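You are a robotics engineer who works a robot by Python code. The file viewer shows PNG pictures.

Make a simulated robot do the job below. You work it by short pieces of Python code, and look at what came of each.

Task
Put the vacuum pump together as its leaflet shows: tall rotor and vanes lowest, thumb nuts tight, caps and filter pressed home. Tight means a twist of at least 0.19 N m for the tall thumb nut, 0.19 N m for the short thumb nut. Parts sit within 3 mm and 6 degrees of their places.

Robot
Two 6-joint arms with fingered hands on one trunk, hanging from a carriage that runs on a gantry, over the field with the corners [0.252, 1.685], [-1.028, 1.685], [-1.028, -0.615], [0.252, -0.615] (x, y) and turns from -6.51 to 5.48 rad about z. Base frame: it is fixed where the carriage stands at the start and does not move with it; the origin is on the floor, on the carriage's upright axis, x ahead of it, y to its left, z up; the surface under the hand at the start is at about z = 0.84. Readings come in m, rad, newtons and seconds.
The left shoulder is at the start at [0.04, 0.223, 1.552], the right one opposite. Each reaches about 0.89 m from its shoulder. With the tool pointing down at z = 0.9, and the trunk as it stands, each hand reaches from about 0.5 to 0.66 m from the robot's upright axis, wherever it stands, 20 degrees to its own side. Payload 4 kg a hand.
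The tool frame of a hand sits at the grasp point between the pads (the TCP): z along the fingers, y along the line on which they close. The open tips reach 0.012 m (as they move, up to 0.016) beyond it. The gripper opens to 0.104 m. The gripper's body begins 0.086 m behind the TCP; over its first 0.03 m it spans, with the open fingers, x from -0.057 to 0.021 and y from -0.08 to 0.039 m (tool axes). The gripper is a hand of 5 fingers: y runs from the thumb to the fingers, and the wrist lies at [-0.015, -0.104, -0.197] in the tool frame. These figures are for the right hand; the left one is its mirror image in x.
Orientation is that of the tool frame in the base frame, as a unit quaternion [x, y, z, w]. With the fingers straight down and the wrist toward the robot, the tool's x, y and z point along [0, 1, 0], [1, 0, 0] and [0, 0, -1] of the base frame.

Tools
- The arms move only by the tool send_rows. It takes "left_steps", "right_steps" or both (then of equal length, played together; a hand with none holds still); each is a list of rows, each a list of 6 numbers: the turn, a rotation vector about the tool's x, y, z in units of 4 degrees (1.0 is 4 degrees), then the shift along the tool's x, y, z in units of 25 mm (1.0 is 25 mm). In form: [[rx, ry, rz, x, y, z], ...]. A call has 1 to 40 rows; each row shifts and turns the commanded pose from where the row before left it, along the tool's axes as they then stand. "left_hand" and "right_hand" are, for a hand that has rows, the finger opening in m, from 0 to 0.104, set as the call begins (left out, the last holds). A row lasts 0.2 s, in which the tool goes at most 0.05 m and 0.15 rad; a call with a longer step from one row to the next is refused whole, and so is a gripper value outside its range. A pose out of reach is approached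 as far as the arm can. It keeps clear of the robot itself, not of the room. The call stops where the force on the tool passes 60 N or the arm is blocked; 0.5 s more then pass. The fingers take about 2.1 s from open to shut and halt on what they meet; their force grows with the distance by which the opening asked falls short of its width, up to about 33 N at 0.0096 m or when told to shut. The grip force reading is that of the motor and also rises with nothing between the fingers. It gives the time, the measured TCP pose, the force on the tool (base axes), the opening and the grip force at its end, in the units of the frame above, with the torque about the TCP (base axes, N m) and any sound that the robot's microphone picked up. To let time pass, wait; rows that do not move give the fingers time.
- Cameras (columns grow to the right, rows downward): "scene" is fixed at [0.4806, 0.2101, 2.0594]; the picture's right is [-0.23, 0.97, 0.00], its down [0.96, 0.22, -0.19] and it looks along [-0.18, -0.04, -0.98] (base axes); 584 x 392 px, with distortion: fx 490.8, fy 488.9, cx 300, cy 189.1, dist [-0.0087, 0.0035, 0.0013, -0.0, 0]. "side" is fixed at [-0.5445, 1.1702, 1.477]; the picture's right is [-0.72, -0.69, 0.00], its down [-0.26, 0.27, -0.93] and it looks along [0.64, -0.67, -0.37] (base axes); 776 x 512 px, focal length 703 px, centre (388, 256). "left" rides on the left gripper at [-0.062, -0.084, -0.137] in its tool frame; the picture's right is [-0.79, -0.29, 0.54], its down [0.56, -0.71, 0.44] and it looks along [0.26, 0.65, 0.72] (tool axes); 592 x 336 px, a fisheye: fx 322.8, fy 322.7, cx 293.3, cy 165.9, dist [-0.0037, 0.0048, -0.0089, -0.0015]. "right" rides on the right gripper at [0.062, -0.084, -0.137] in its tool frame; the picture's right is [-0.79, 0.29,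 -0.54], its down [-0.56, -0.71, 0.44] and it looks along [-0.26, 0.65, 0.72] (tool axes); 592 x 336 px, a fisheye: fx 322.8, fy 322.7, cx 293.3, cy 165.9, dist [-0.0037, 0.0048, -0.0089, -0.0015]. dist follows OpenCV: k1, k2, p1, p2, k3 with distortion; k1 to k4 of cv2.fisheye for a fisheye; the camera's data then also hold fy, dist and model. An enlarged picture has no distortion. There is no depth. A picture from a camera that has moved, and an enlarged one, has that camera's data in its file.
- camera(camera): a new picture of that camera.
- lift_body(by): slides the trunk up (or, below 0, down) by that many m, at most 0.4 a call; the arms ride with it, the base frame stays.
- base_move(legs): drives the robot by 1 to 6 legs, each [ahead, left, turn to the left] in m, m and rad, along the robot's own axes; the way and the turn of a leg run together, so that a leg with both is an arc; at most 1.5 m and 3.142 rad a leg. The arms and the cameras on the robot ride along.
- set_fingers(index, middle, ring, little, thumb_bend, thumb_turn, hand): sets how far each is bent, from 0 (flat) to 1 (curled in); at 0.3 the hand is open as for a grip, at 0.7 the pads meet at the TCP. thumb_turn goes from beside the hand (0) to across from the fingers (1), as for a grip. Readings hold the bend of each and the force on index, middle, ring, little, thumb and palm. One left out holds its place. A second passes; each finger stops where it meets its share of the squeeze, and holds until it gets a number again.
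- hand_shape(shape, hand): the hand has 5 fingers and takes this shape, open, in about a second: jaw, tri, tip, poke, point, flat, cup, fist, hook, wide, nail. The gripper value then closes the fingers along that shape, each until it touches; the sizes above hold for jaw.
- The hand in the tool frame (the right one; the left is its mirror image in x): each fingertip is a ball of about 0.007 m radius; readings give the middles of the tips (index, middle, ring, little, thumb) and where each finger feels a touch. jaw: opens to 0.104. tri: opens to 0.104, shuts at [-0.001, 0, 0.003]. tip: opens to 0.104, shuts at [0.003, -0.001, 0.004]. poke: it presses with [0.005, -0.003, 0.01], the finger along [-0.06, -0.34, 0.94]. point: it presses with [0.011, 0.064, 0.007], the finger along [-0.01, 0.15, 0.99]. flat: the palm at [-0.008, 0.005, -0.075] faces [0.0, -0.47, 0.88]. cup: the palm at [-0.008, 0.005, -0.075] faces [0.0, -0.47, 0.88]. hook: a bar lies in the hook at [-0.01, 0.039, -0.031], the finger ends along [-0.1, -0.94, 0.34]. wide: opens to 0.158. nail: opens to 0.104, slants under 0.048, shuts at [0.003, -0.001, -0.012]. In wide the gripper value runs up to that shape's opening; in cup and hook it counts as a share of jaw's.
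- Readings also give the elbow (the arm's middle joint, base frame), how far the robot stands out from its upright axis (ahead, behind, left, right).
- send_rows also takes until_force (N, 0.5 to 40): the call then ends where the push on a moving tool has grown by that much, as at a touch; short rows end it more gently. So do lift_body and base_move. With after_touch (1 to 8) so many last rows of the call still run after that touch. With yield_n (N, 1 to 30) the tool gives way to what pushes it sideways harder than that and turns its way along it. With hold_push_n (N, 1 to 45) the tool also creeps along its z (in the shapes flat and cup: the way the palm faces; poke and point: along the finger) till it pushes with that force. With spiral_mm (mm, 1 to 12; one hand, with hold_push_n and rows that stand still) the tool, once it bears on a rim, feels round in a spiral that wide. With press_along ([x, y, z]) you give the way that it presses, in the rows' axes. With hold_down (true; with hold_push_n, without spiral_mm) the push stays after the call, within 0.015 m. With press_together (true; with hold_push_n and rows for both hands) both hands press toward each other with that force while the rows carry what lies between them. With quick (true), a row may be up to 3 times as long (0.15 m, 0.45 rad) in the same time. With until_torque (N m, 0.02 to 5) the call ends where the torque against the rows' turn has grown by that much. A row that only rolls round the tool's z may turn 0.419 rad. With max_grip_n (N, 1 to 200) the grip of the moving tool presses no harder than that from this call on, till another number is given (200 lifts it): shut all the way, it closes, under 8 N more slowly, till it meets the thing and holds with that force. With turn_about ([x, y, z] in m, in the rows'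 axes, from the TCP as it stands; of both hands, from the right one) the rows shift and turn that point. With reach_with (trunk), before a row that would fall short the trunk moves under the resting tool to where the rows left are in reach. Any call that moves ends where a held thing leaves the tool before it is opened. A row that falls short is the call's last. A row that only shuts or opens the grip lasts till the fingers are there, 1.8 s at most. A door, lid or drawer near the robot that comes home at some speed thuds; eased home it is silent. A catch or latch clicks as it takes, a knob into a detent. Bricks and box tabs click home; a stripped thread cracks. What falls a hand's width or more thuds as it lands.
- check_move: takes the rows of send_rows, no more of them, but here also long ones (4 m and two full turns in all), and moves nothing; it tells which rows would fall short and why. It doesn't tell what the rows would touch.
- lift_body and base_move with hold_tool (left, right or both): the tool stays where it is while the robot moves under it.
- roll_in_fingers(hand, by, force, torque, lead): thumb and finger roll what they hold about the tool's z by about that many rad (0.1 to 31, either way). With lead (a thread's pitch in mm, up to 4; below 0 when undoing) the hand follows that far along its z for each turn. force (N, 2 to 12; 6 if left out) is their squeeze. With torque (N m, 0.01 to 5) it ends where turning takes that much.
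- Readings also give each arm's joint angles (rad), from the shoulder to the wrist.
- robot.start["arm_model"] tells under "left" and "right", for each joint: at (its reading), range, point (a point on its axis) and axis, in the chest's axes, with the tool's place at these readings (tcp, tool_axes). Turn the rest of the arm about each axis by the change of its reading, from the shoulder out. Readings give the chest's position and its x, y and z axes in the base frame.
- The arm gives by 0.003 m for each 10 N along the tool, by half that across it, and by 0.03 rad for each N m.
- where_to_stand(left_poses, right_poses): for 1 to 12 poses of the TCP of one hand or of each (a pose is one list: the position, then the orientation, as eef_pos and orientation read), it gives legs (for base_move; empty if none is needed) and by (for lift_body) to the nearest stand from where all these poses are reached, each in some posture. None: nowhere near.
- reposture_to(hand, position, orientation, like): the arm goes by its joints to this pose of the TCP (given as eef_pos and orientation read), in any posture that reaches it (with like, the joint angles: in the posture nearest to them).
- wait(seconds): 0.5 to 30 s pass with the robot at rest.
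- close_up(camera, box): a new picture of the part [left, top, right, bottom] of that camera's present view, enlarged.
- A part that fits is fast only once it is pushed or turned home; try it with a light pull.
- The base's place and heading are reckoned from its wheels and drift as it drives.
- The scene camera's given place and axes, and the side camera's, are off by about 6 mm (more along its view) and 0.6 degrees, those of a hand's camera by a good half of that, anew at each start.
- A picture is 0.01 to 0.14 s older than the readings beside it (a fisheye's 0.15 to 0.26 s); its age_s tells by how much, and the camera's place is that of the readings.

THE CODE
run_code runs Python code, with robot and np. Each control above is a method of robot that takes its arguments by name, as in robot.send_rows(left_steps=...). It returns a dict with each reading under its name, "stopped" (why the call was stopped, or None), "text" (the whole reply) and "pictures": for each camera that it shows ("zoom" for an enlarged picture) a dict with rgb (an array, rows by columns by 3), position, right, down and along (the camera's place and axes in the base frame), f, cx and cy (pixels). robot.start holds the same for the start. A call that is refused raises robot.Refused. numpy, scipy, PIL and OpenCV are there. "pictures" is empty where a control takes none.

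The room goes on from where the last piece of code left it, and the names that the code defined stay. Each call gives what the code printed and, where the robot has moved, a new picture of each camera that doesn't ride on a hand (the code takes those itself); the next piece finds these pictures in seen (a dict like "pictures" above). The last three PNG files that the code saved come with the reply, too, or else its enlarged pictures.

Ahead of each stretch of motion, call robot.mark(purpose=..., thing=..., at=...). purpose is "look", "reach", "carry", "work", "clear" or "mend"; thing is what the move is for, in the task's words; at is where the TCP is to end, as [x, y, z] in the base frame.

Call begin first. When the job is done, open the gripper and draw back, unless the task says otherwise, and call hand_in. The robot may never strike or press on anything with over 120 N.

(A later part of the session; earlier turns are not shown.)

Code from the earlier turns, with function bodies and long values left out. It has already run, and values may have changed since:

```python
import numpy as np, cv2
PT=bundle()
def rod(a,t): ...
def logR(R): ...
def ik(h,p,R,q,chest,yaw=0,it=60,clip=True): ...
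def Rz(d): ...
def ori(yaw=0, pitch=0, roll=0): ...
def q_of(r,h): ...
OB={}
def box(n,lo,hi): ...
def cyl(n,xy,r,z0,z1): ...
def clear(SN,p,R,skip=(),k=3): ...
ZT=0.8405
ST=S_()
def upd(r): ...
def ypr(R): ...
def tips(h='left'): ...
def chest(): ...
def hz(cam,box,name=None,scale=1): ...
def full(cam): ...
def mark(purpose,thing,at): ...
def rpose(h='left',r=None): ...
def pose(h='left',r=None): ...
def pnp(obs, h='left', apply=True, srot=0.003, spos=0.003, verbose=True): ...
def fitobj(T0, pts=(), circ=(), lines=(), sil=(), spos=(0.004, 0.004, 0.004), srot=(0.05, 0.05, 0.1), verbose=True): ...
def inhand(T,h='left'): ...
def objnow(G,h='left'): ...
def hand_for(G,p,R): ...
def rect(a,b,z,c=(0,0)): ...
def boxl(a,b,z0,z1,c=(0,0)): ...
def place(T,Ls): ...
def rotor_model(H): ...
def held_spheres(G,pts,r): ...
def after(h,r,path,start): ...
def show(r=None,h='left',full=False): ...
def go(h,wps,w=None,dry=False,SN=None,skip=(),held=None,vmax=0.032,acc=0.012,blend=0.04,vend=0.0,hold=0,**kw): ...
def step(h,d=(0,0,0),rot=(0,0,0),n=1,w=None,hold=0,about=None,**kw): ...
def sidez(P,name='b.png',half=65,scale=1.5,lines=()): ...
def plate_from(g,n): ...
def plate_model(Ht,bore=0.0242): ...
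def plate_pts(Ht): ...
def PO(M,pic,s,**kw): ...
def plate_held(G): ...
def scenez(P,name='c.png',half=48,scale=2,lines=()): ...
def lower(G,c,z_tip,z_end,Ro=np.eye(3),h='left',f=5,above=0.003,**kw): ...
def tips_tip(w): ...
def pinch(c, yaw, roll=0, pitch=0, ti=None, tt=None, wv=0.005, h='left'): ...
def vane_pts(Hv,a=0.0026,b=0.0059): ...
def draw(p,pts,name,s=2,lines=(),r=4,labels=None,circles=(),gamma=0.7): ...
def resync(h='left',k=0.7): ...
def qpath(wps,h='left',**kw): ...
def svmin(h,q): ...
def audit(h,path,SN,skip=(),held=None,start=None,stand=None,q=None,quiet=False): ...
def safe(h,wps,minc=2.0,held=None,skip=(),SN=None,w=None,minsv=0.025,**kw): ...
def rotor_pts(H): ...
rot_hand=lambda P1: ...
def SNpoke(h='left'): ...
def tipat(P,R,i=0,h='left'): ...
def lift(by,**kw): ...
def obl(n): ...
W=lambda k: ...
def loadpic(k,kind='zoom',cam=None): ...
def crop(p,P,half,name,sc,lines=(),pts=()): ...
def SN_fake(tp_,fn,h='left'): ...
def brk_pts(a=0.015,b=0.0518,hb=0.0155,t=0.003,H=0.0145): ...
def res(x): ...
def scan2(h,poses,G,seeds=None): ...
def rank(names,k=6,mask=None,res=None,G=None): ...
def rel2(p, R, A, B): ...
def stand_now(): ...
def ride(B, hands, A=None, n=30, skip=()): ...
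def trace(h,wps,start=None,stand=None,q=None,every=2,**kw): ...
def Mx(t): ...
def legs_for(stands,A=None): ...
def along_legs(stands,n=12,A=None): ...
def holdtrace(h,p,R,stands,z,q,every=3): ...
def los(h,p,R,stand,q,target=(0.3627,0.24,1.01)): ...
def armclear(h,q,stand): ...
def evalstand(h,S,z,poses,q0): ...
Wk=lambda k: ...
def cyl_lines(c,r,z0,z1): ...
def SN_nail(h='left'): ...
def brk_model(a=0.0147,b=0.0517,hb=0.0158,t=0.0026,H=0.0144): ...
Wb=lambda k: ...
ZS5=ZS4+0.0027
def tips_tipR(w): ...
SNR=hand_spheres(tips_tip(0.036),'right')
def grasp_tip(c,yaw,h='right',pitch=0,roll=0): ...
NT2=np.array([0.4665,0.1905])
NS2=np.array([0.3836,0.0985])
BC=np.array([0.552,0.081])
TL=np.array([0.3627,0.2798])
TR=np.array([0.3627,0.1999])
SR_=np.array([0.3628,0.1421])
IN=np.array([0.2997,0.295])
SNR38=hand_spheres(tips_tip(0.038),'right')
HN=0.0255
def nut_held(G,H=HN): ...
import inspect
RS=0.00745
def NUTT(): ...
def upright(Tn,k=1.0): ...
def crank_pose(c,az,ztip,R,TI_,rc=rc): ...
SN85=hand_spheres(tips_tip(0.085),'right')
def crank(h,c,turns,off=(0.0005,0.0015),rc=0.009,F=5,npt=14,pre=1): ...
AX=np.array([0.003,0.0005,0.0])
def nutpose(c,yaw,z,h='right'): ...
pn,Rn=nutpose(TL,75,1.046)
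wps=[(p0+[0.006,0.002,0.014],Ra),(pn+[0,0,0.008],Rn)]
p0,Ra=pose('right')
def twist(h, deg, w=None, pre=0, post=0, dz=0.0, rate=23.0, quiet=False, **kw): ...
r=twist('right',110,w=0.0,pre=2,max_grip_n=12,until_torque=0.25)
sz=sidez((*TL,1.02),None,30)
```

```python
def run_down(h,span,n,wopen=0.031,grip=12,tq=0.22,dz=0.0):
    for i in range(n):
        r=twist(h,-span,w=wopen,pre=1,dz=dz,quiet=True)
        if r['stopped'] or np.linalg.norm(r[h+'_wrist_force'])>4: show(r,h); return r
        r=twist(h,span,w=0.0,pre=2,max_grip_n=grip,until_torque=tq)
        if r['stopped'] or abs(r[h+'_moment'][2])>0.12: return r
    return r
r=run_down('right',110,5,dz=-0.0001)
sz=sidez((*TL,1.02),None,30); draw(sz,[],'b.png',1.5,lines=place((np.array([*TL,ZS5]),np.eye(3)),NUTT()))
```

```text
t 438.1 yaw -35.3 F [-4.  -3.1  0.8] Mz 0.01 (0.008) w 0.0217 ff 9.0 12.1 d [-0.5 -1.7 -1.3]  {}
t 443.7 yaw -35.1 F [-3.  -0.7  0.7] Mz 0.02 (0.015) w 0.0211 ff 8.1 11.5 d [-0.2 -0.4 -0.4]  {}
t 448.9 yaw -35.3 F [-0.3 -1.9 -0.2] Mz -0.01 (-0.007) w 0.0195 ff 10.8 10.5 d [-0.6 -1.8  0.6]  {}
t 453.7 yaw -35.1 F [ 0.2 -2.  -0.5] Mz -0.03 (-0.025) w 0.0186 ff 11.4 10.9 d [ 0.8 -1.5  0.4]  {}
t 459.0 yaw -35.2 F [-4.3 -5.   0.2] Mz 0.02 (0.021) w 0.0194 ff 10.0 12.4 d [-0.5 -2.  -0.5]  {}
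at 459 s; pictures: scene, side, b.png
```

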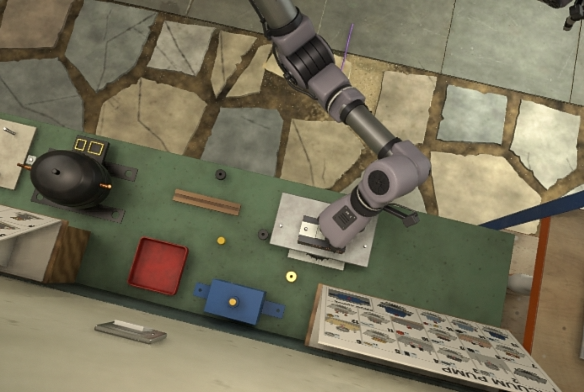

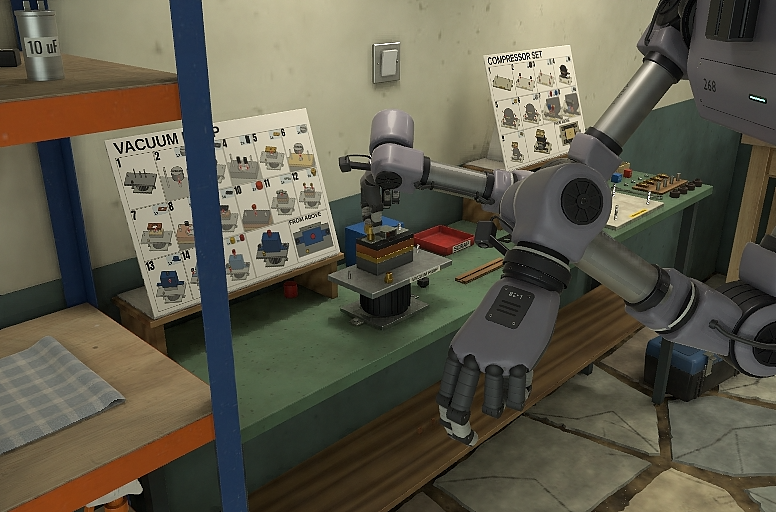

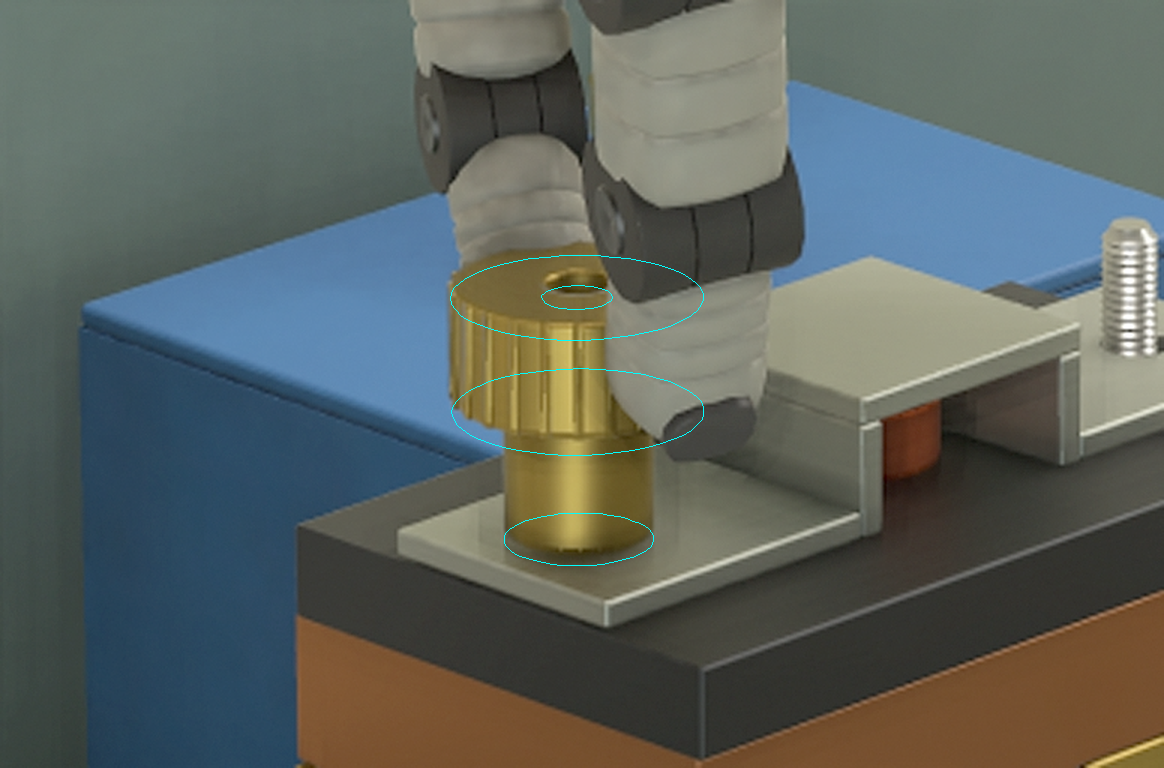

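```python
def twist(h,deg,w=None,pre=0,post=0,d=(0,0,0),rate=23.0,quiet=False,**kw):
    # deg>0: clockwise seen from above, about the pinch axis; d: a small world shift in the last leading row
    ax=AX*[1 if h=='right' else -1,1,1]; n=int(np.ceil(abs(deg)/rate-1e-6)); p0,Ra=pose(h); d=np.array(d,float)
    rows=[[0.]*6 for i in range(pre)]+[[0,0,deg/n/4,0,0,0] for i in range(n)]+[[0.]*6]*post
    if d.any(): rows[pre-1][3:]=list(Ra.T@d/0.025)
    a={h+'_steps':[[float(x) for x in q] for q in rows]}
    if w is not None: a[h+'_hand']=float(w)
    r=upd(robot.send_rows(**a,turn_about=[float(x) for x in ax],**kw))
    c=p0+Ra@ax+d; R=Ra@rod([0,0,1],np.radians(deg))
    if r['stopped'] or any('out of reach' in k for k in r):
        rR=rpose(h)[1]; R=Ra@rod([0,0,1],logR(Ra.T@rR)[2])
    ST.cur[h]=(c-R@ax,R)
    rp,rR=rpose(h); F=np.array(r[h+'_wrist_force']); M=np.array(r[h+'_moment']); mz=M[2]-np.cross(rR@ax,F)[2]
    if not quiet: print('t %.1f yaw %.1f F'%(r['t'],ypr(rR)[0]),F,'Mz %.2f (%.3f)'%(M[2],mz),'w',r[h+'_width'],'ff',r[h+'_finger forces'][0],r[h+'_finger forces'][4],'d',np.round(1000*(rp-ST.cur[h][0]),1),(r['stopped'] or '')[:110],{k:v for k,v in r.items() if k in('heard',) or 'reach' in k or 'torque' in k})
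    return r
def run_down(h,y0,y1,n,wopen=0.031,grip=12,tq=0.22,d=(0,0,0),d1=(0,0,0),po=2,pc=3):
    for i in range(n):
        r=twist(h,ypr(pose(h)[1])[0]-y0,w=wopen,pre=po,d=np.array(d)+(np.array(d1) if i==0 else 0),quiet=True)
        if r['stopped'] or np.linalg.norm(r[h+'_wrist_force'])>4: show(r,h); return r
        r=twist(h,y0-y1,w=0.0,pre=pc,max_grip_n=grip,until_torque=tq)
        if r['stopped'] or abs(r[h+'_moment'][2])>0.12: return r
    return r
r=run_down('right',75,-35,3,d=(0,0,-0.0001),d1=(0.0004,0.0012,0))
sz=sidez((*TL,1.02),None,30); draw(sz,[],'b.png',1.5,lines=place((np.array([*TL,ZS5]),np.eye(3)),NUTT()))
```

```text
t 465.3 yaw -35.2 F [-2.2 -3.5  0.9] Mz 0.01 (0.013) w 0.0205 ff 10.5 12.2 d [-0.4 -1.1 -0.2]  {}
t 471.3 yaw -35.3 F [ 1.2 -2.7  0.7] Mz 0.02 (0.028) w 0.0202 ff 11.1 10.2 d [ 0.3 -2.4 -0.2]  {}
t 477.0 yaw -34.9 F [-2.2 -2.5 -0.4] Mz 0.06 (0.061) w 0.0203 ff 9.4 10.6 d [-0.4 -1.9  0.5]  {}
at 477 s; pictures: scene, side, b.png
```

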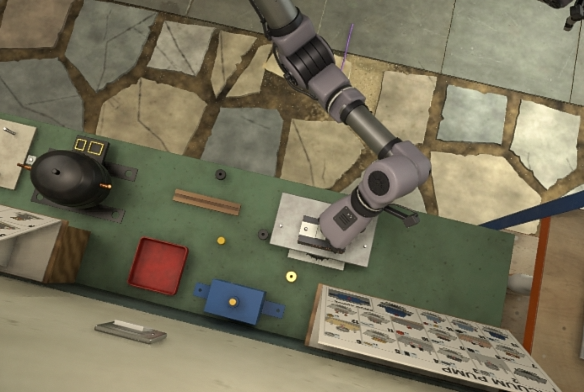

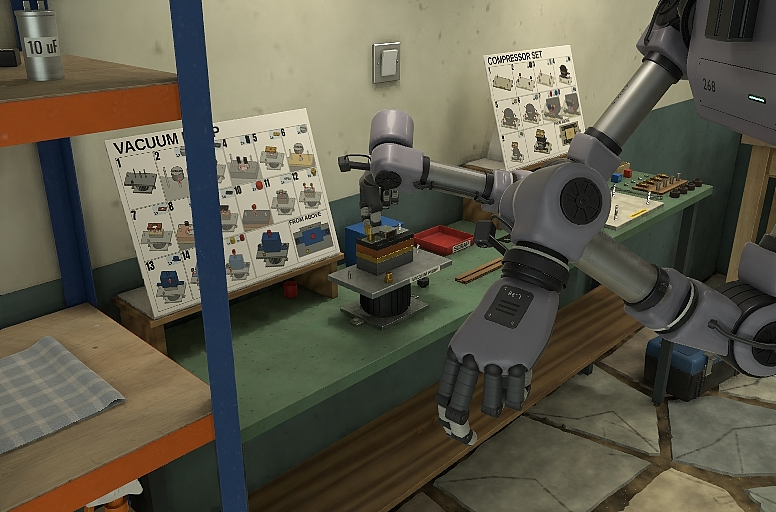

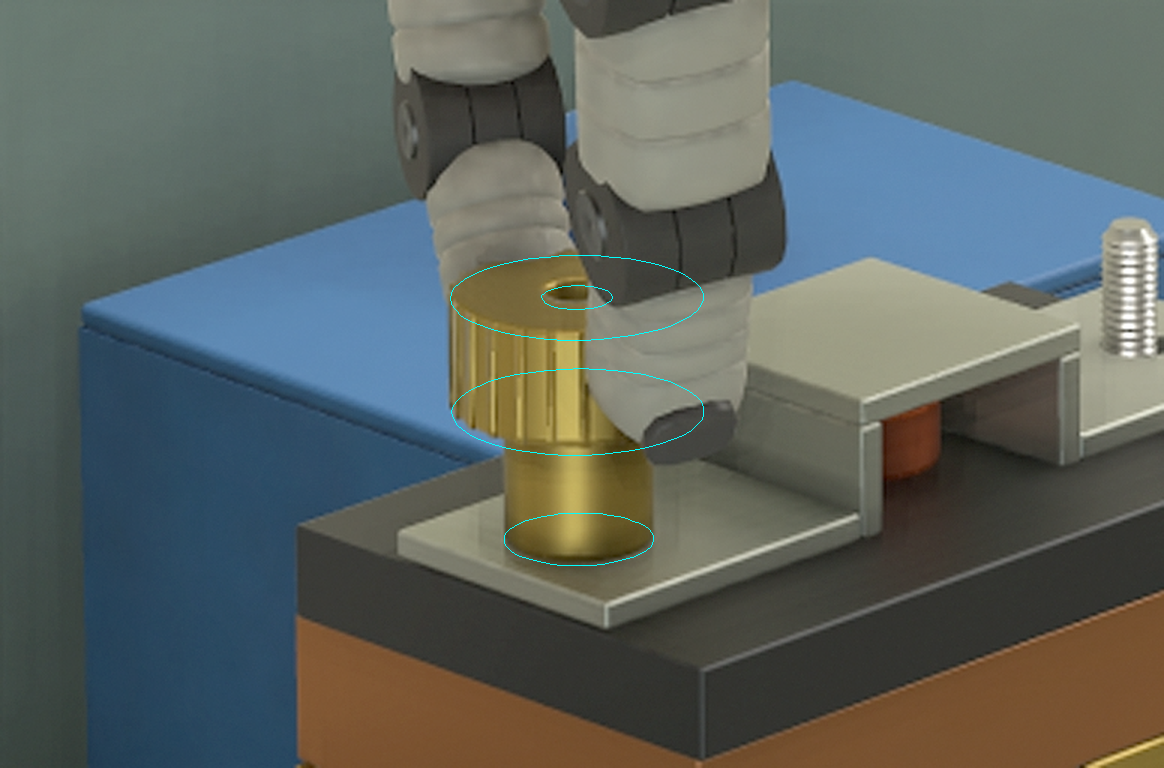

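```python
r=twist('right',-110,w=0.031,pre=2,d=(0,0.0005,-0.0003),quiet=True)
r=twist('right',110,w=0.0,pre=4,rate=9,max_grip_n=22,until_torque=0.28); show(r,'right',True); print(r['stopped'])
sz=sidez((*TL,1.02),None,30); draw(sz,[],'b.png',1.5,lines=place((np.array([*TL,ZS5]),np.eye(3)),NUTT()))
```

```text
t 485.9 yaw -32.8 F [-0.6 -2.7  0.3] Mz 0.27 (0.274) w 0.0161 ff 25.5 27.1 d [-0.2 -1.5 -0.7] stopped in row 17 (right hand): the torque grew by the amount asked; the commanded pose is now the measured on {}
t 485.9 stop stopped in row 17 (right hand): the torque grew by the amount asked; the commanded pose is now the measured one | p [0.3609 0.2777 1.0302] ypr [-32.77   0.31   0.09] F [-0.6, -2.7, 0.3] M [0.01, 0.0, 0.27] w 0.0161 ff [25.5, 0.0, 0.0, 0.0, 27.1, 0.0]
  tips [[0.0073, 0.0135, 0.0041], [-0.0102, -0.0021, -0.0579], [-0.027, -0.0034, -0.0653], [-0.0424, -0.0076, -0.0712], [-0.0017, -0.0165, 0.0029]] bend [0.65, 1.0, 1.0, 1.0, 0.62, 1.0] q [0.529, -0.103, 0.0, 1.306, -0.745, -1.714, 1.323] chest [-0.2562, 0.0617, 1.4186]
  extra {'right_touch': [[0.005, 0.0109, 0.0041], None, None, None, [0.0, -0.0121, 0.0017]]}
stopped in row 17 (right hand): the torque grew by the amount asked; the commanded pose is now the measured one
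at 486 s; pictures: scene, side, b.png
```

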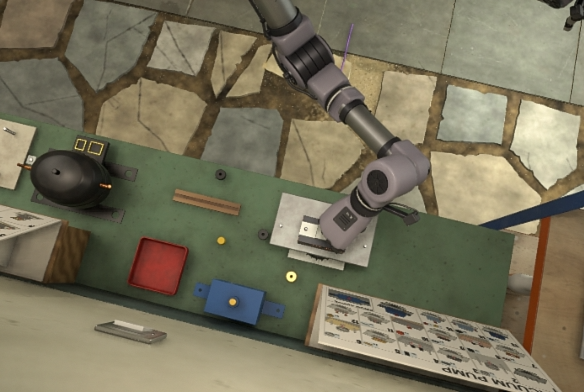

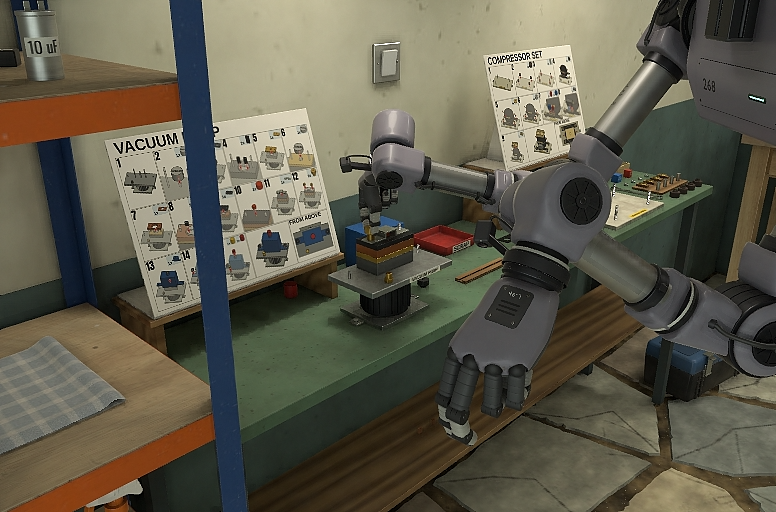

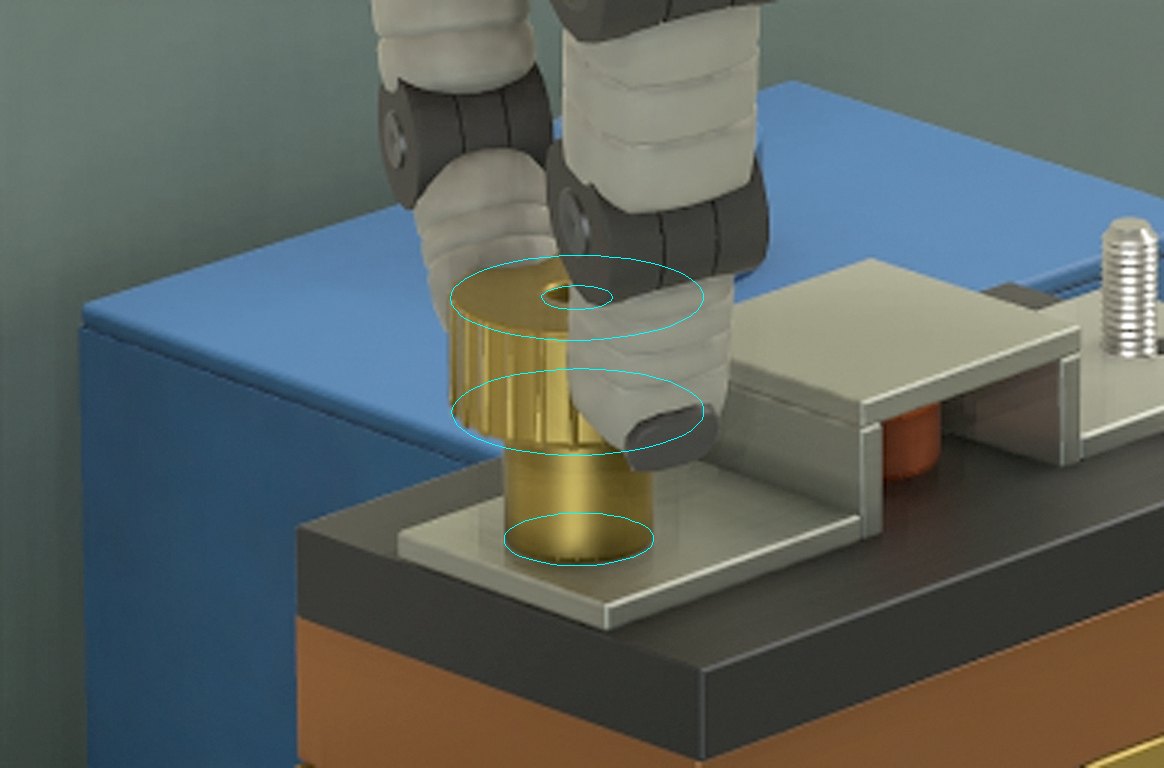

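```python
cyl('nutL',TL,0.013,1.0045,1.0305)
box('bflL',(BC[0]-0.017,BC[1],ZT),(BC[0]+0.017,BC[1]+0.113,0.845)); box('bflR',(BC[0]-0.017,BC[1]-0.113,ZT),(BC[0]+0.017,BC[1],0.845))
for y in (60,70,75,80,85,90,100):
    print(y,[clear(SNR38,*grasp_tip((*NT2,z),y),skip=('nutT2','table'),k=2) for z in (0.860,0.90,0.95)])
ST.cur['right']=(np.array([0.3609,0.2785,1.0305]),ori(-32.8))
pg,Rg=np.array([*NT2,0.860])-ori(78)@np.array([0.003,0.0005,0.0037]),ori(78)
p0,Ra=pose('right')
wps=[(p0+[0,0,0.04],Ra),((0.425,0.195,1.07),ori(55)),(np.r_[pg[:2],1.0],Rg),(pg+[0,0,0.03],Rg)]
go('right',wps,dry='check',SN=SNR38,skip=('studL',),pre=2)
```

```text
60 [[(16.5, 'blue', 'l2'), (21.4, 'shelf', 'i0')], [(16.7, 'shelf', 'i1'), (20.9, 'blue', 'l2')], [(25.7, 'leaflet', 'i1'), (31.0, 'shelf', 'i2')]]
70 [[(20.1, 'blue', 'lT'), (20.1, 'shelf', 'i0')], [(14.8, 'shelf', 'i1'), (24.1, 'leaflet', 'i1')], [(24.6, 'leaflet', 'i1'), (29.6, 'shelf', 'i2')]]
75 [[(19.8, 'shelf', 'i0'), (22.7, 'blue', 'palm')], [(14.2, 'shelf', 'i1'), (23.7, 'leaflet', 'i1')], [(25.0, 'leaflet', 'i1'), (29.2, 'shelf', 'i2')]]
80 [[(19.9, 'shelf', 'i0'), (23.4, 'blue', 'palm')], [(14.0, 'shelf', 'i1'), (23.7, 'leaflet', 'i1')], [(26.0, 'leaflet', 'i1'), (29.0, 'shelf', 'i2')]]
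85 [[(20.4, 'shelf', 'i0'), (24.7, 'blue', 'palm')], [(14.3, 'shelf', 'i1'), (24.2, 'leaflet', 'i1')], [(27.6, 'leaflet', 'i1'), (29.2, 'shelf', 'i2')]]
90 [[(20.0, 'shelf', 'm0'), (24.8, 'blue', 'palm')], [(15.4, 'shelf', 'i1'), (25.3, 'leaflet', 'i1')], [(29.7, 'leaflet', 'i1'), (29.7, 'shelf', 'i2')]]
100 [[(17.5, 'shelf', 'r0'), (24.4, 'motor', 'i1')], [(19.5, 'shelf', 'i1'), (25.4, 'motor', 'i1')], [(26.0, 'leaflet', 'r0'), (32.1, 'shelf', 'i2')]]
rows 24 ik err 0.0000 margin 0.07 dq 0.17 sv 0.069@23 clear [(5.4, 'nutL', 'iT', 0), (15.0, 'shelf', 'i1', 22), (15.2, 'brkhat', 'iT', 0), (19.5, 'brk', 'iT', 0)] arm (92.7, 'wall', 'arm')
every row is in reach
at 486 s; pictures: scene, side
```

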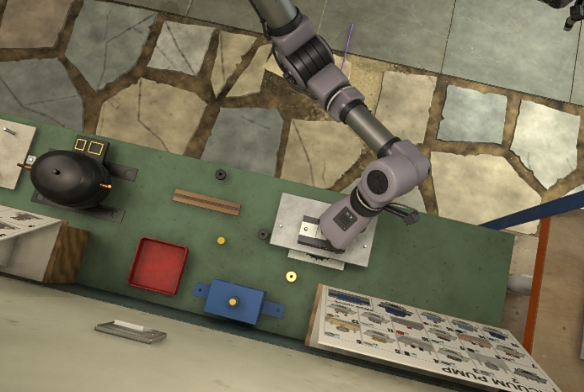

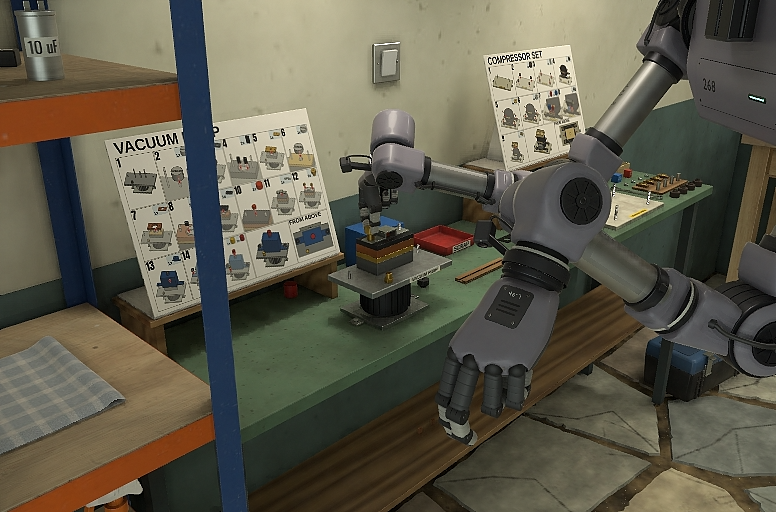

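```python
mark('clear','tall thumb nut',p0+[0,0,0.03])
r=safe('right',[(p0+[0,0,0.03],Ra)],w=0.038,SN=SNR38,skip=('studL',),pre=2,vend=0.02)
mark('reach','tall thumb nut',pg)
r=safe('right',[((0.425,0.195,1.075),ori(55)),(np.r_[pg[:2],1.0],Rg),(pg+[0,0,0.03],Rg)],SN=SNR38,skip=('studL',),hold=2,acc=0.015); show(r,'right',True)
H1=hz('right',[156,130,362,336]); 
draw(H1,[(*NT2,0.866),PT['cRB']],'a.png',1.5,lines=place((np.array([*NT2,ZT]),np.eye(3)),NUTT()))
sz=sidez((*TL,1.02),None,30); draw(sz,[],'b.png',1.5,lines=place((np.array([*TL,ZS5]),np.eye(3)),NUTT())); refL=sz
f=full('right'); draw(f,[PT[k] for k in ('cLF','cRF','cRB','cLB','kFR','kFL','kBR','kBL','shFR')]+[(*NT2,0.866),(*NS2,0.8576),(*SR_,0.9567)],'c.png',2)
```

```text
rows 3 ik err 0.0000 margin 0.06 dq 0.03 sv 0.135@0 clear [(5.4, 'nutL', 'iT', 0), (14.4, 'brkhat', 'iT', 0), (18.1, 'brk', 'iT', 0), (18.9, 'stack', 'iT', 0)] arm (169.7, 'nutL', 'arm')
t 488.3 stop  | p [0.3615 0.2801 1.0622] ypr [-33.03   0.31   0.09] F [-0.3, -0.2, -0.4] M [0.04, -0.03, 0.01] w 0.0398 ff [0.0, 0.0, 0.1, 0.0, 0.0, 0.0]
  cur [0.3609 0.2785 1.0605] reading-cur mm [0.6 1.6 1.7] deg [-0.09 -0.31 -0.23]
rows 23 ik err 0.0000 margin 0.07 dq 0.16 sv 0.069@22 clear [(15.0, 'shelf', 'i1', 21), (20.0, 'nutT2', 'iT', 22), (21.8, 'nutL', 'tT', 1), (24.0, 'leaflet', 'i1', 21)] arm (92.7, 'wall', 'arm')
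t 493.4 stop  | p [0.4692 0.1889 0.8937] ypr [77.71  0.28 -0.43] F [-0.5, 0.2, 1.6] M [-0.02, 0.03, 0.03] w 0.0398 ff [0.1, 0.1, 0.0, 0.0, 0.0, 0.0]
  extra {'right_mean force': [0.09, 0.37, -0.07]}
  cur [0.4693 0.1894 0.8937] reading-cur mm [-0.1 -0.5  0. ] deg [ 0.18 -0.48 -0.29]
t 493.4 stop  | p [0.4692 0.1889 0.8937] ypr [77.71  0.28 -0.43] F [-0.5, 0.2, 1.6] M [-0.02, 0.03, 0.03] w 0.0398 ff [0.1, 0.1, 0.0, 0.0, 0.0, 0.0]
  tips [[0.0079, 0.0263, 0.0042], [-0.0102, -0.0029, -0.049], [-0.0261, -0.0075, -0.0548], [-0.0423, -0.0097, -0.0621], [-0.0006, -0.0271, 0.003]] bend [0.56, 0.93, 0.95, 0.96, 0.54, 1.0] q [0.473, 0.492, 0.0, 0.991, 0.922, -1.07, -0.897] chest [-0.2562, 0.062, 1.4186]
  extra {'right_mean force': [0.09, 0.37, -0.07]}
at 493 s; pictures: scene, side, a.png, b.png, c.png
```

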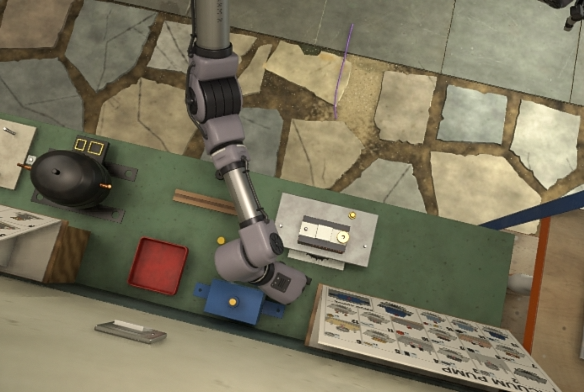

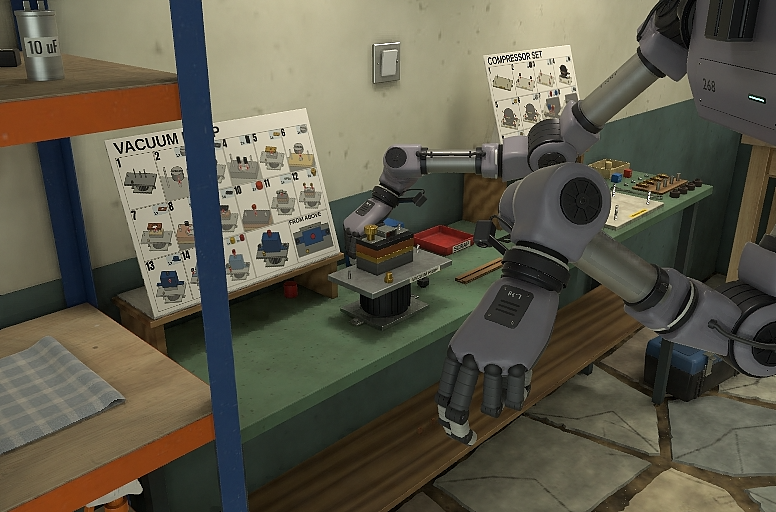

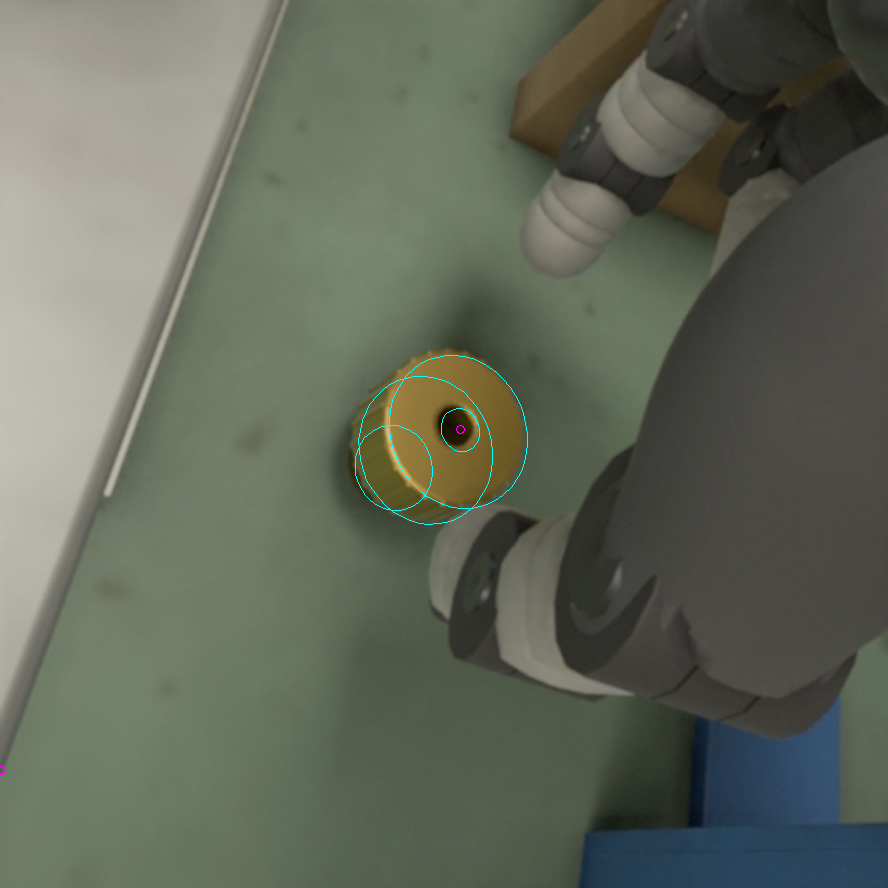

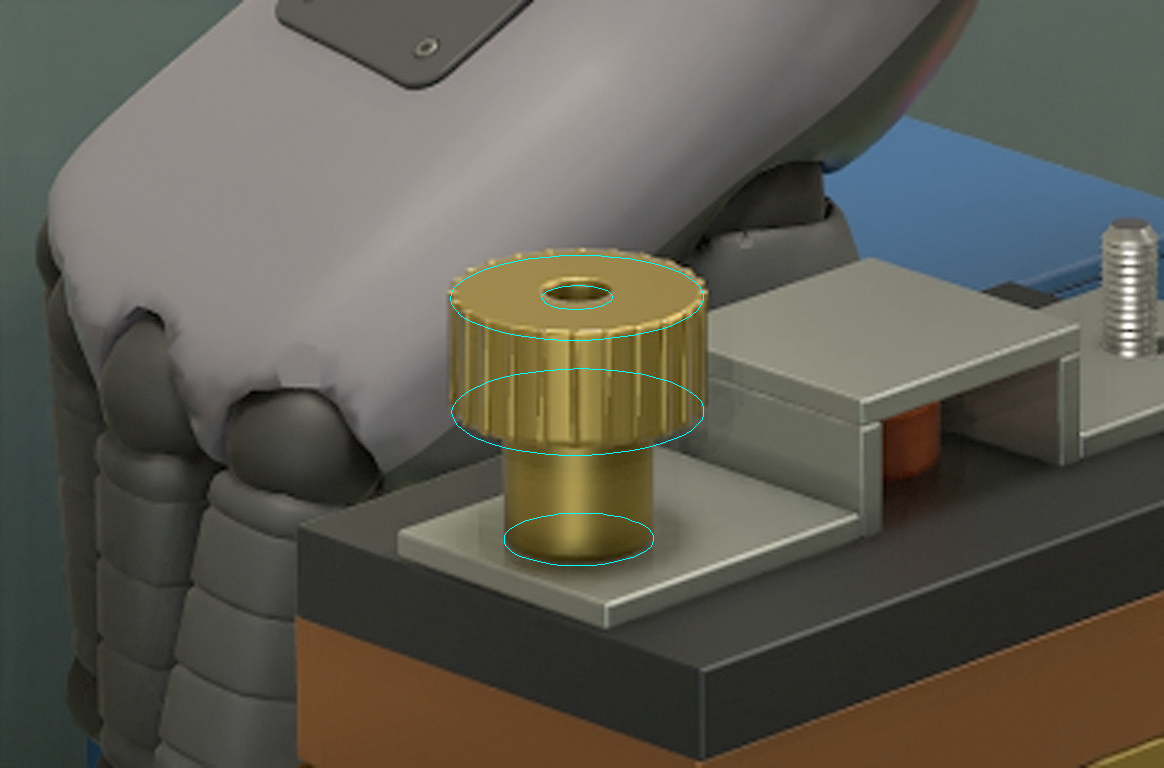

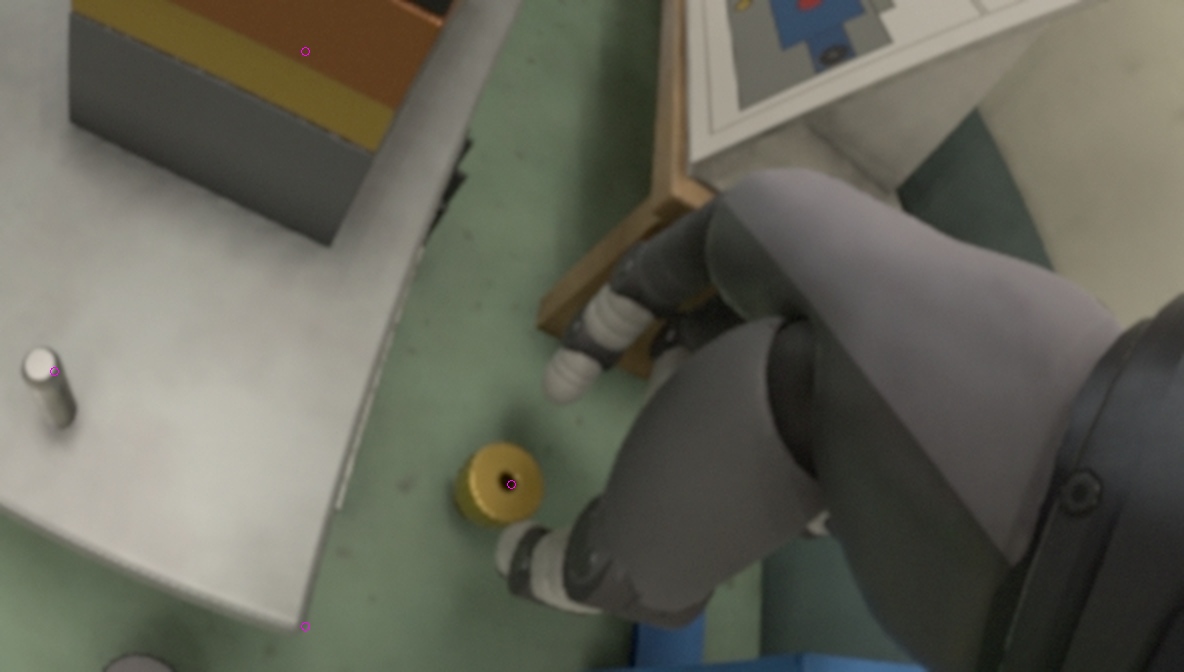

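```python
pnp([(H1,1.5,{(*NT2,0.866):(456.5,426)}),(f,2,{(*SR_,0.9567):(41,363),'cRB':(299,627)})],h='right',spos=0.0015,srot=0.002)
r=safe('right',[(pg,Rg)],skip=('nutT2',),minc=2,vmax=0.015,acc=0.008,hold=0,until_force=8)
assert not r['stopped']
r=step('right',w=0.0,hold=4,max_grip_n=10); show(r,'right',True)
H2=hz('right',[215,180,315,280]); draw(H2,[],'a.png',1.5,lines=place((np.array([*NT2,ZT]),np.eye(3)),NUTT()))
```

```text
pnp shift mm [ 1.47  0.38 -1.75] deg [ 0.   -0.03 -0.02] vs reading [ 1.6  0.9 -1.7] [-0.18  0.45  0.27] [((np.float64(0.4665), np.float64(0.1905), 0.866), 0.14), ((np.float64(0.3628), np.float64(0.1421), 0.9567), 0.17), ('cRB', 0.26)]
rows 4 ik err 0.0000 margin 0.63 dq 0.06 sv 0.051@3 clear [(11.8, 'table', 'iT', 3), (15.1, 'shelf', 'i1', 0), (22.9, 'blue', 'palm', 3), (27.1, 'leaflet', 'i0', 0)] arm (75.6, 'bnip', 'arm')
t 495.1 stop  | p [0.4681 0.1884 0.8662] ypr [77.71  0.16 -0.44] F [0.3, 0.8, -0.5] M [0.01, 0.01, -0.02] w 0.0398 ff [0.1, 0.1, 0.0, 0.0, 0.1, 0.0]
  cur [0.4693 0.1894 0.8637] reading-cur mm [-1.2 -1.   2.5] deg [ 0.07 -0.47 -0.29]
t 497.4 stop  | p [0.4682 0.1885 0.8662] ypr [77.71  0.16 -0.44] F [0.8, 0.0, 0.5] M [-0.01, 0.0, 0.02] w 0.019 ff [8.3, 0.0, 0.1, 0.1, 8.3, 0.0]
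  extra {'right_mean force': [-0.24, 0.06, 0.03], 'right_touch': [[0.0059, 0.0111, 0.0046], None, None, None, [0.0016, -0.0125, 0.002]]}
  cur [0.4693 0.1894 0.8637] reading-cur mm [-1.1 -0.9  2.5] deg [ 0.07 -0.47 -0.29]
t 497.4 stop  | p [0.4682 0.1885 0.8662] ypr [77.71  0.16 -0.44] F [0.8, 0.0, 0.5] M [-0.01, 0.0, 0.02] w 0.019 ff [8.3, 0.0, 0.1, 0.1, 8.3, 0.0]
  tips [[0.0073, 0.0146, 0.0043], [-0.0109, -0.0028, -0.0558], [-0.0278, -0.0063, -0.0639], [-0.0421, -0.009, -0.0694], [-0.0013, -0.018, 0.0025]] bend [0.64, 0.99, 1.0, 1.0, 0.62, 1.0] q [0.517, 0.466, 0.0, 0.846, 0.939, -1.007, -0.997] chest [-0.2562, 0.0619, 1.4186]
  extra {'right_mean force': [-0.24, 0.06, 0.03], 'right_touch': [[0.0059, 0.0111, 0.0046], None, None, None, [0.0016, -0.0125, 0.002]]}
at 497 s; pictures: scene, side, a.png
```

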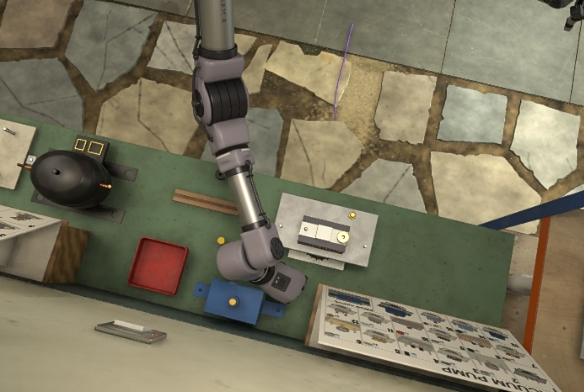

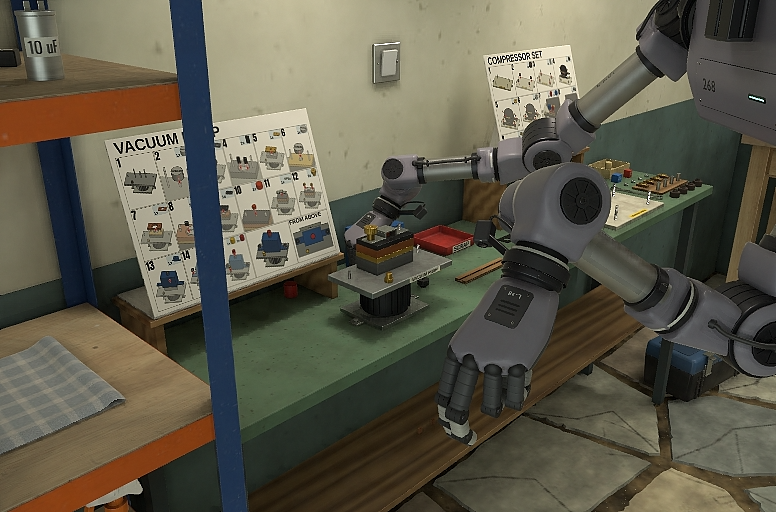

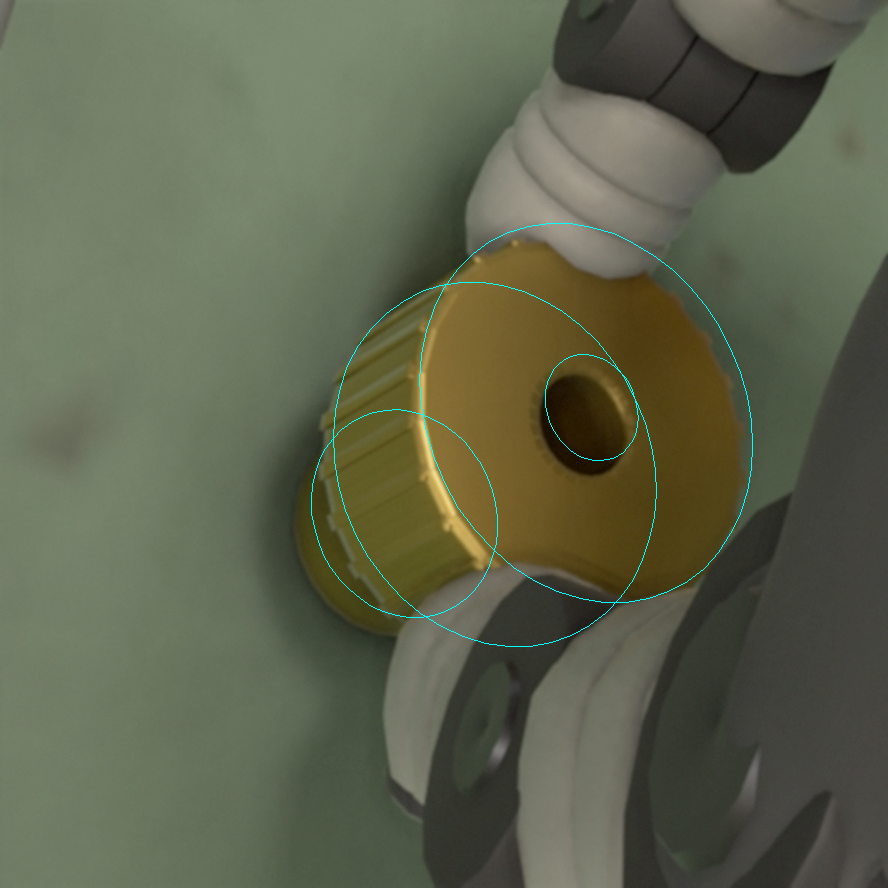

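```python
T=fitobj((np.array([*NT2,ZT]),np.eye(3)),pts=[(H2,1.5,(0,0,HN),(585,421))],circ=[(H2,1.5,(0,0,0),RS,[(295,520),(308,578),(345,620),(385,635),(305,475)])],spos=(0.003,0.003,0.001),srot=(0.01,0.01,0.001))
GN=inhand((T[0],np.eye(3)),'right'); print(GN[0]); OB.pop('nutT2',None)
q=q_of(ST.last,'right')
for y in (78,90,100,110,120,90,60,30,0,-20,-40,-50,-60,-70):
    p,R=nutpose(TR,y,1.0315); q,e,m,pt=ik('right',p,R,q,*chest()); print(y,np.round(q,2),'e %.4f m %.2f(%d) sv %.3f'%(e,m.min(),m.argmin(),svmin('right',q)),clear(SNR,p,R,skip=('studR',),k=2))
ph,Rh=hand_for(GN,(*TR,1.018+0.006),Rz(0))
p0,Ra=pose('right')
wps=[(p0+[-0.002,-0.004,0.13],Ra),((0.44,0.185,1.075),Ra),(ph+[0.005,0,0.022],Rh),(ph,Rh)]
mark('carry','tall thumb nut',ph-[0,0,0.014])
r=safe('right',wps,held=np.array(nut_held(GN)),skip=('table',),minc=4,hold=2,blend=0.04)
Tn=objnow(GN,'right')
H3=hz('right',[170,100,406,336]); draw(H3,[PT['kFL'],PT['kBL'],PT['kFR'],PT['kBR'],(*TR,ZS5),(*IN,0.9577),(*TL,1.0305)],'a.png',1.5)
sz=sidez((*TR,1.025),None,30); draw(sz,[],'b.png',1.5)
H4=hz('right',[225,190,305,270]); draw(H4,[],'c.png',2)
```

```text
fit p [0.4653 0.1886 0.8413] rot deg [-0.48  0.46 -0.  ] sd [0.42 0.4  0.98] [0.5  0.5  0.06] res [ 0.3  0.   0.1  0.1 -0.   0. ]
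[ 0.0038 -0.0016  0.0224]
78 [ 0.16  0.61  1.85  0.85 -1.35 -0.31] e 0.0000 m 0.66(2) sv 0.103 [(4.4, 'brkhat', 'iT'), (16.2, 'brk', 'iT')]
90 [ 0.22  0.63  1.78  1.01 -1.4  -0.54] e 0.0000 m 0.61(4) sv 0.104 [(4.4, 'brkhat', 'iT'), (16.2, 'brk', 'iT')]
100 [ 0.27  0.63  1.71  1.1  -1.48 -0.72] e 0.0000 m 0.53(4) sv 0.105 [(4.4, 'brkhat', 'iT'), (16.2, 'brk', 'iT')]
110 [ 0.34  0.61  1.63  1.16 -1.58 -0.91] e 0.0000 m 0.43(4) sv 0.104 [(4.8, 'brkhat', 'iT'), (16.2, 'brk', 'iT')]
120 [ 0.41  0.59  1.55  1.19 -1.7  -1.08] e 0.0000 m 0.31(4) sv 0.101 [(5.8, 'brkhat', 'iT'), (16.2, 'brk', 'iT')]
90 [ 0.22  0.63  1.78  1.01 -1.4  -0.54] e 0.0000 m 0.61(4) sv 0.104 [(4.4, 'brkhat', 'iT'), (16.2, 'brk', 'iT')]
60 [ 0.12  0.52  1.92  0.57 -1.34  0.  ] e 0.0000 m 0.59(2) sv 0.103 [(4.4, 'brkhat', 'iT'), (16.2, 'brk', 'iT')]
30 [ 0.14  0.3   1.92  0.07 -1.45  0.4 ] e 0.0000 m 0.47(1) sv 0.112 [(7.4, 'brkhat', 'iT'), (16.5, 'brk', 'iT')]
0 [ 0.23  0.11  1.8  -0.37 -1.58  0.77] e 0.0000 m 0.28(1) sv 0.130 [(17.3, 'brkhat', 'iT'), (18.0, 'brk', 'iT')]
-20 [ 0.31  0.04  1.68 -0.56 -1.7   1.05] e 0.0000 m 0.21(1) sv 0.143 [(16.8, 'brkhat', 'tT'), (18.1, 'brk', 'iT')]
-40 [ 0.4   0.01  1.52 -0.67 -1.84  1.34] e 0.0000 m 0.16(4) sv 0.150 [(9.7, 'brkhat', 'tT'), (17.2, 'brk', 'iT')]
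-50 [ 0.45  0.01  1.44 -0.68 -1.92  1.5 ] e 0.0000 m 0.08(4) sv 0.146 [(6.9, 'brkhat', 'tT'), (16.9, 'brk', 'iT')]
-60 [ 0.5   0.01  1.36 -0.67 -2.    1.66] e 0.0000 m 0.00(4) sv 0.138 [(5.2, 'brkhat', 'tT'), (16.6, 'brk', 'tT')]
-70 [ 0.56  0.01  1.28 -0.63 -2.01  1.83] e 0.0274 m 0.00(4) sv 0.130 [(4.8, 'brkhat', 'tT'), (16.6, 'brk', 'tT')]
rows 12 ik err 0.0000 margin 0.61 dq 0.13 sv 0.056@0 clear [(6.0, 'studR', 'held', 11), (19.6, 'brk', 'held', 11), (19.9, 'brkhat', 'iT', 11), (22.6, 'blue', 'l2', 1)] arm (81.1, 'bnip', 'arm')
t 500.4 stop  | p [0.3648 0.2007 1.0495] ypr [77.6  -0.2  -0.25] F [0.2, -0.1, -0.7] M [-0.02, -0.01, 0.02] w 0.0185 ff [8.9, 0.0, 0.0, 0.1, 9.0, 0.1]
  extra {'right_mean force': [-0.11, 0.11, -0.23], 'right_touch': [[0.0043, 0.011, 0.0033], None, None, None, [0.002, -0.0128, 0.0031]]}
  cur [0.3667 0.2007 1.0464] reading-cur mm [-1.9 -0.   3.1] deg [-0.25 -0.2  -0.4 ]
at 500 s; pictures: scene, side, a.png, b.png, c.png
```

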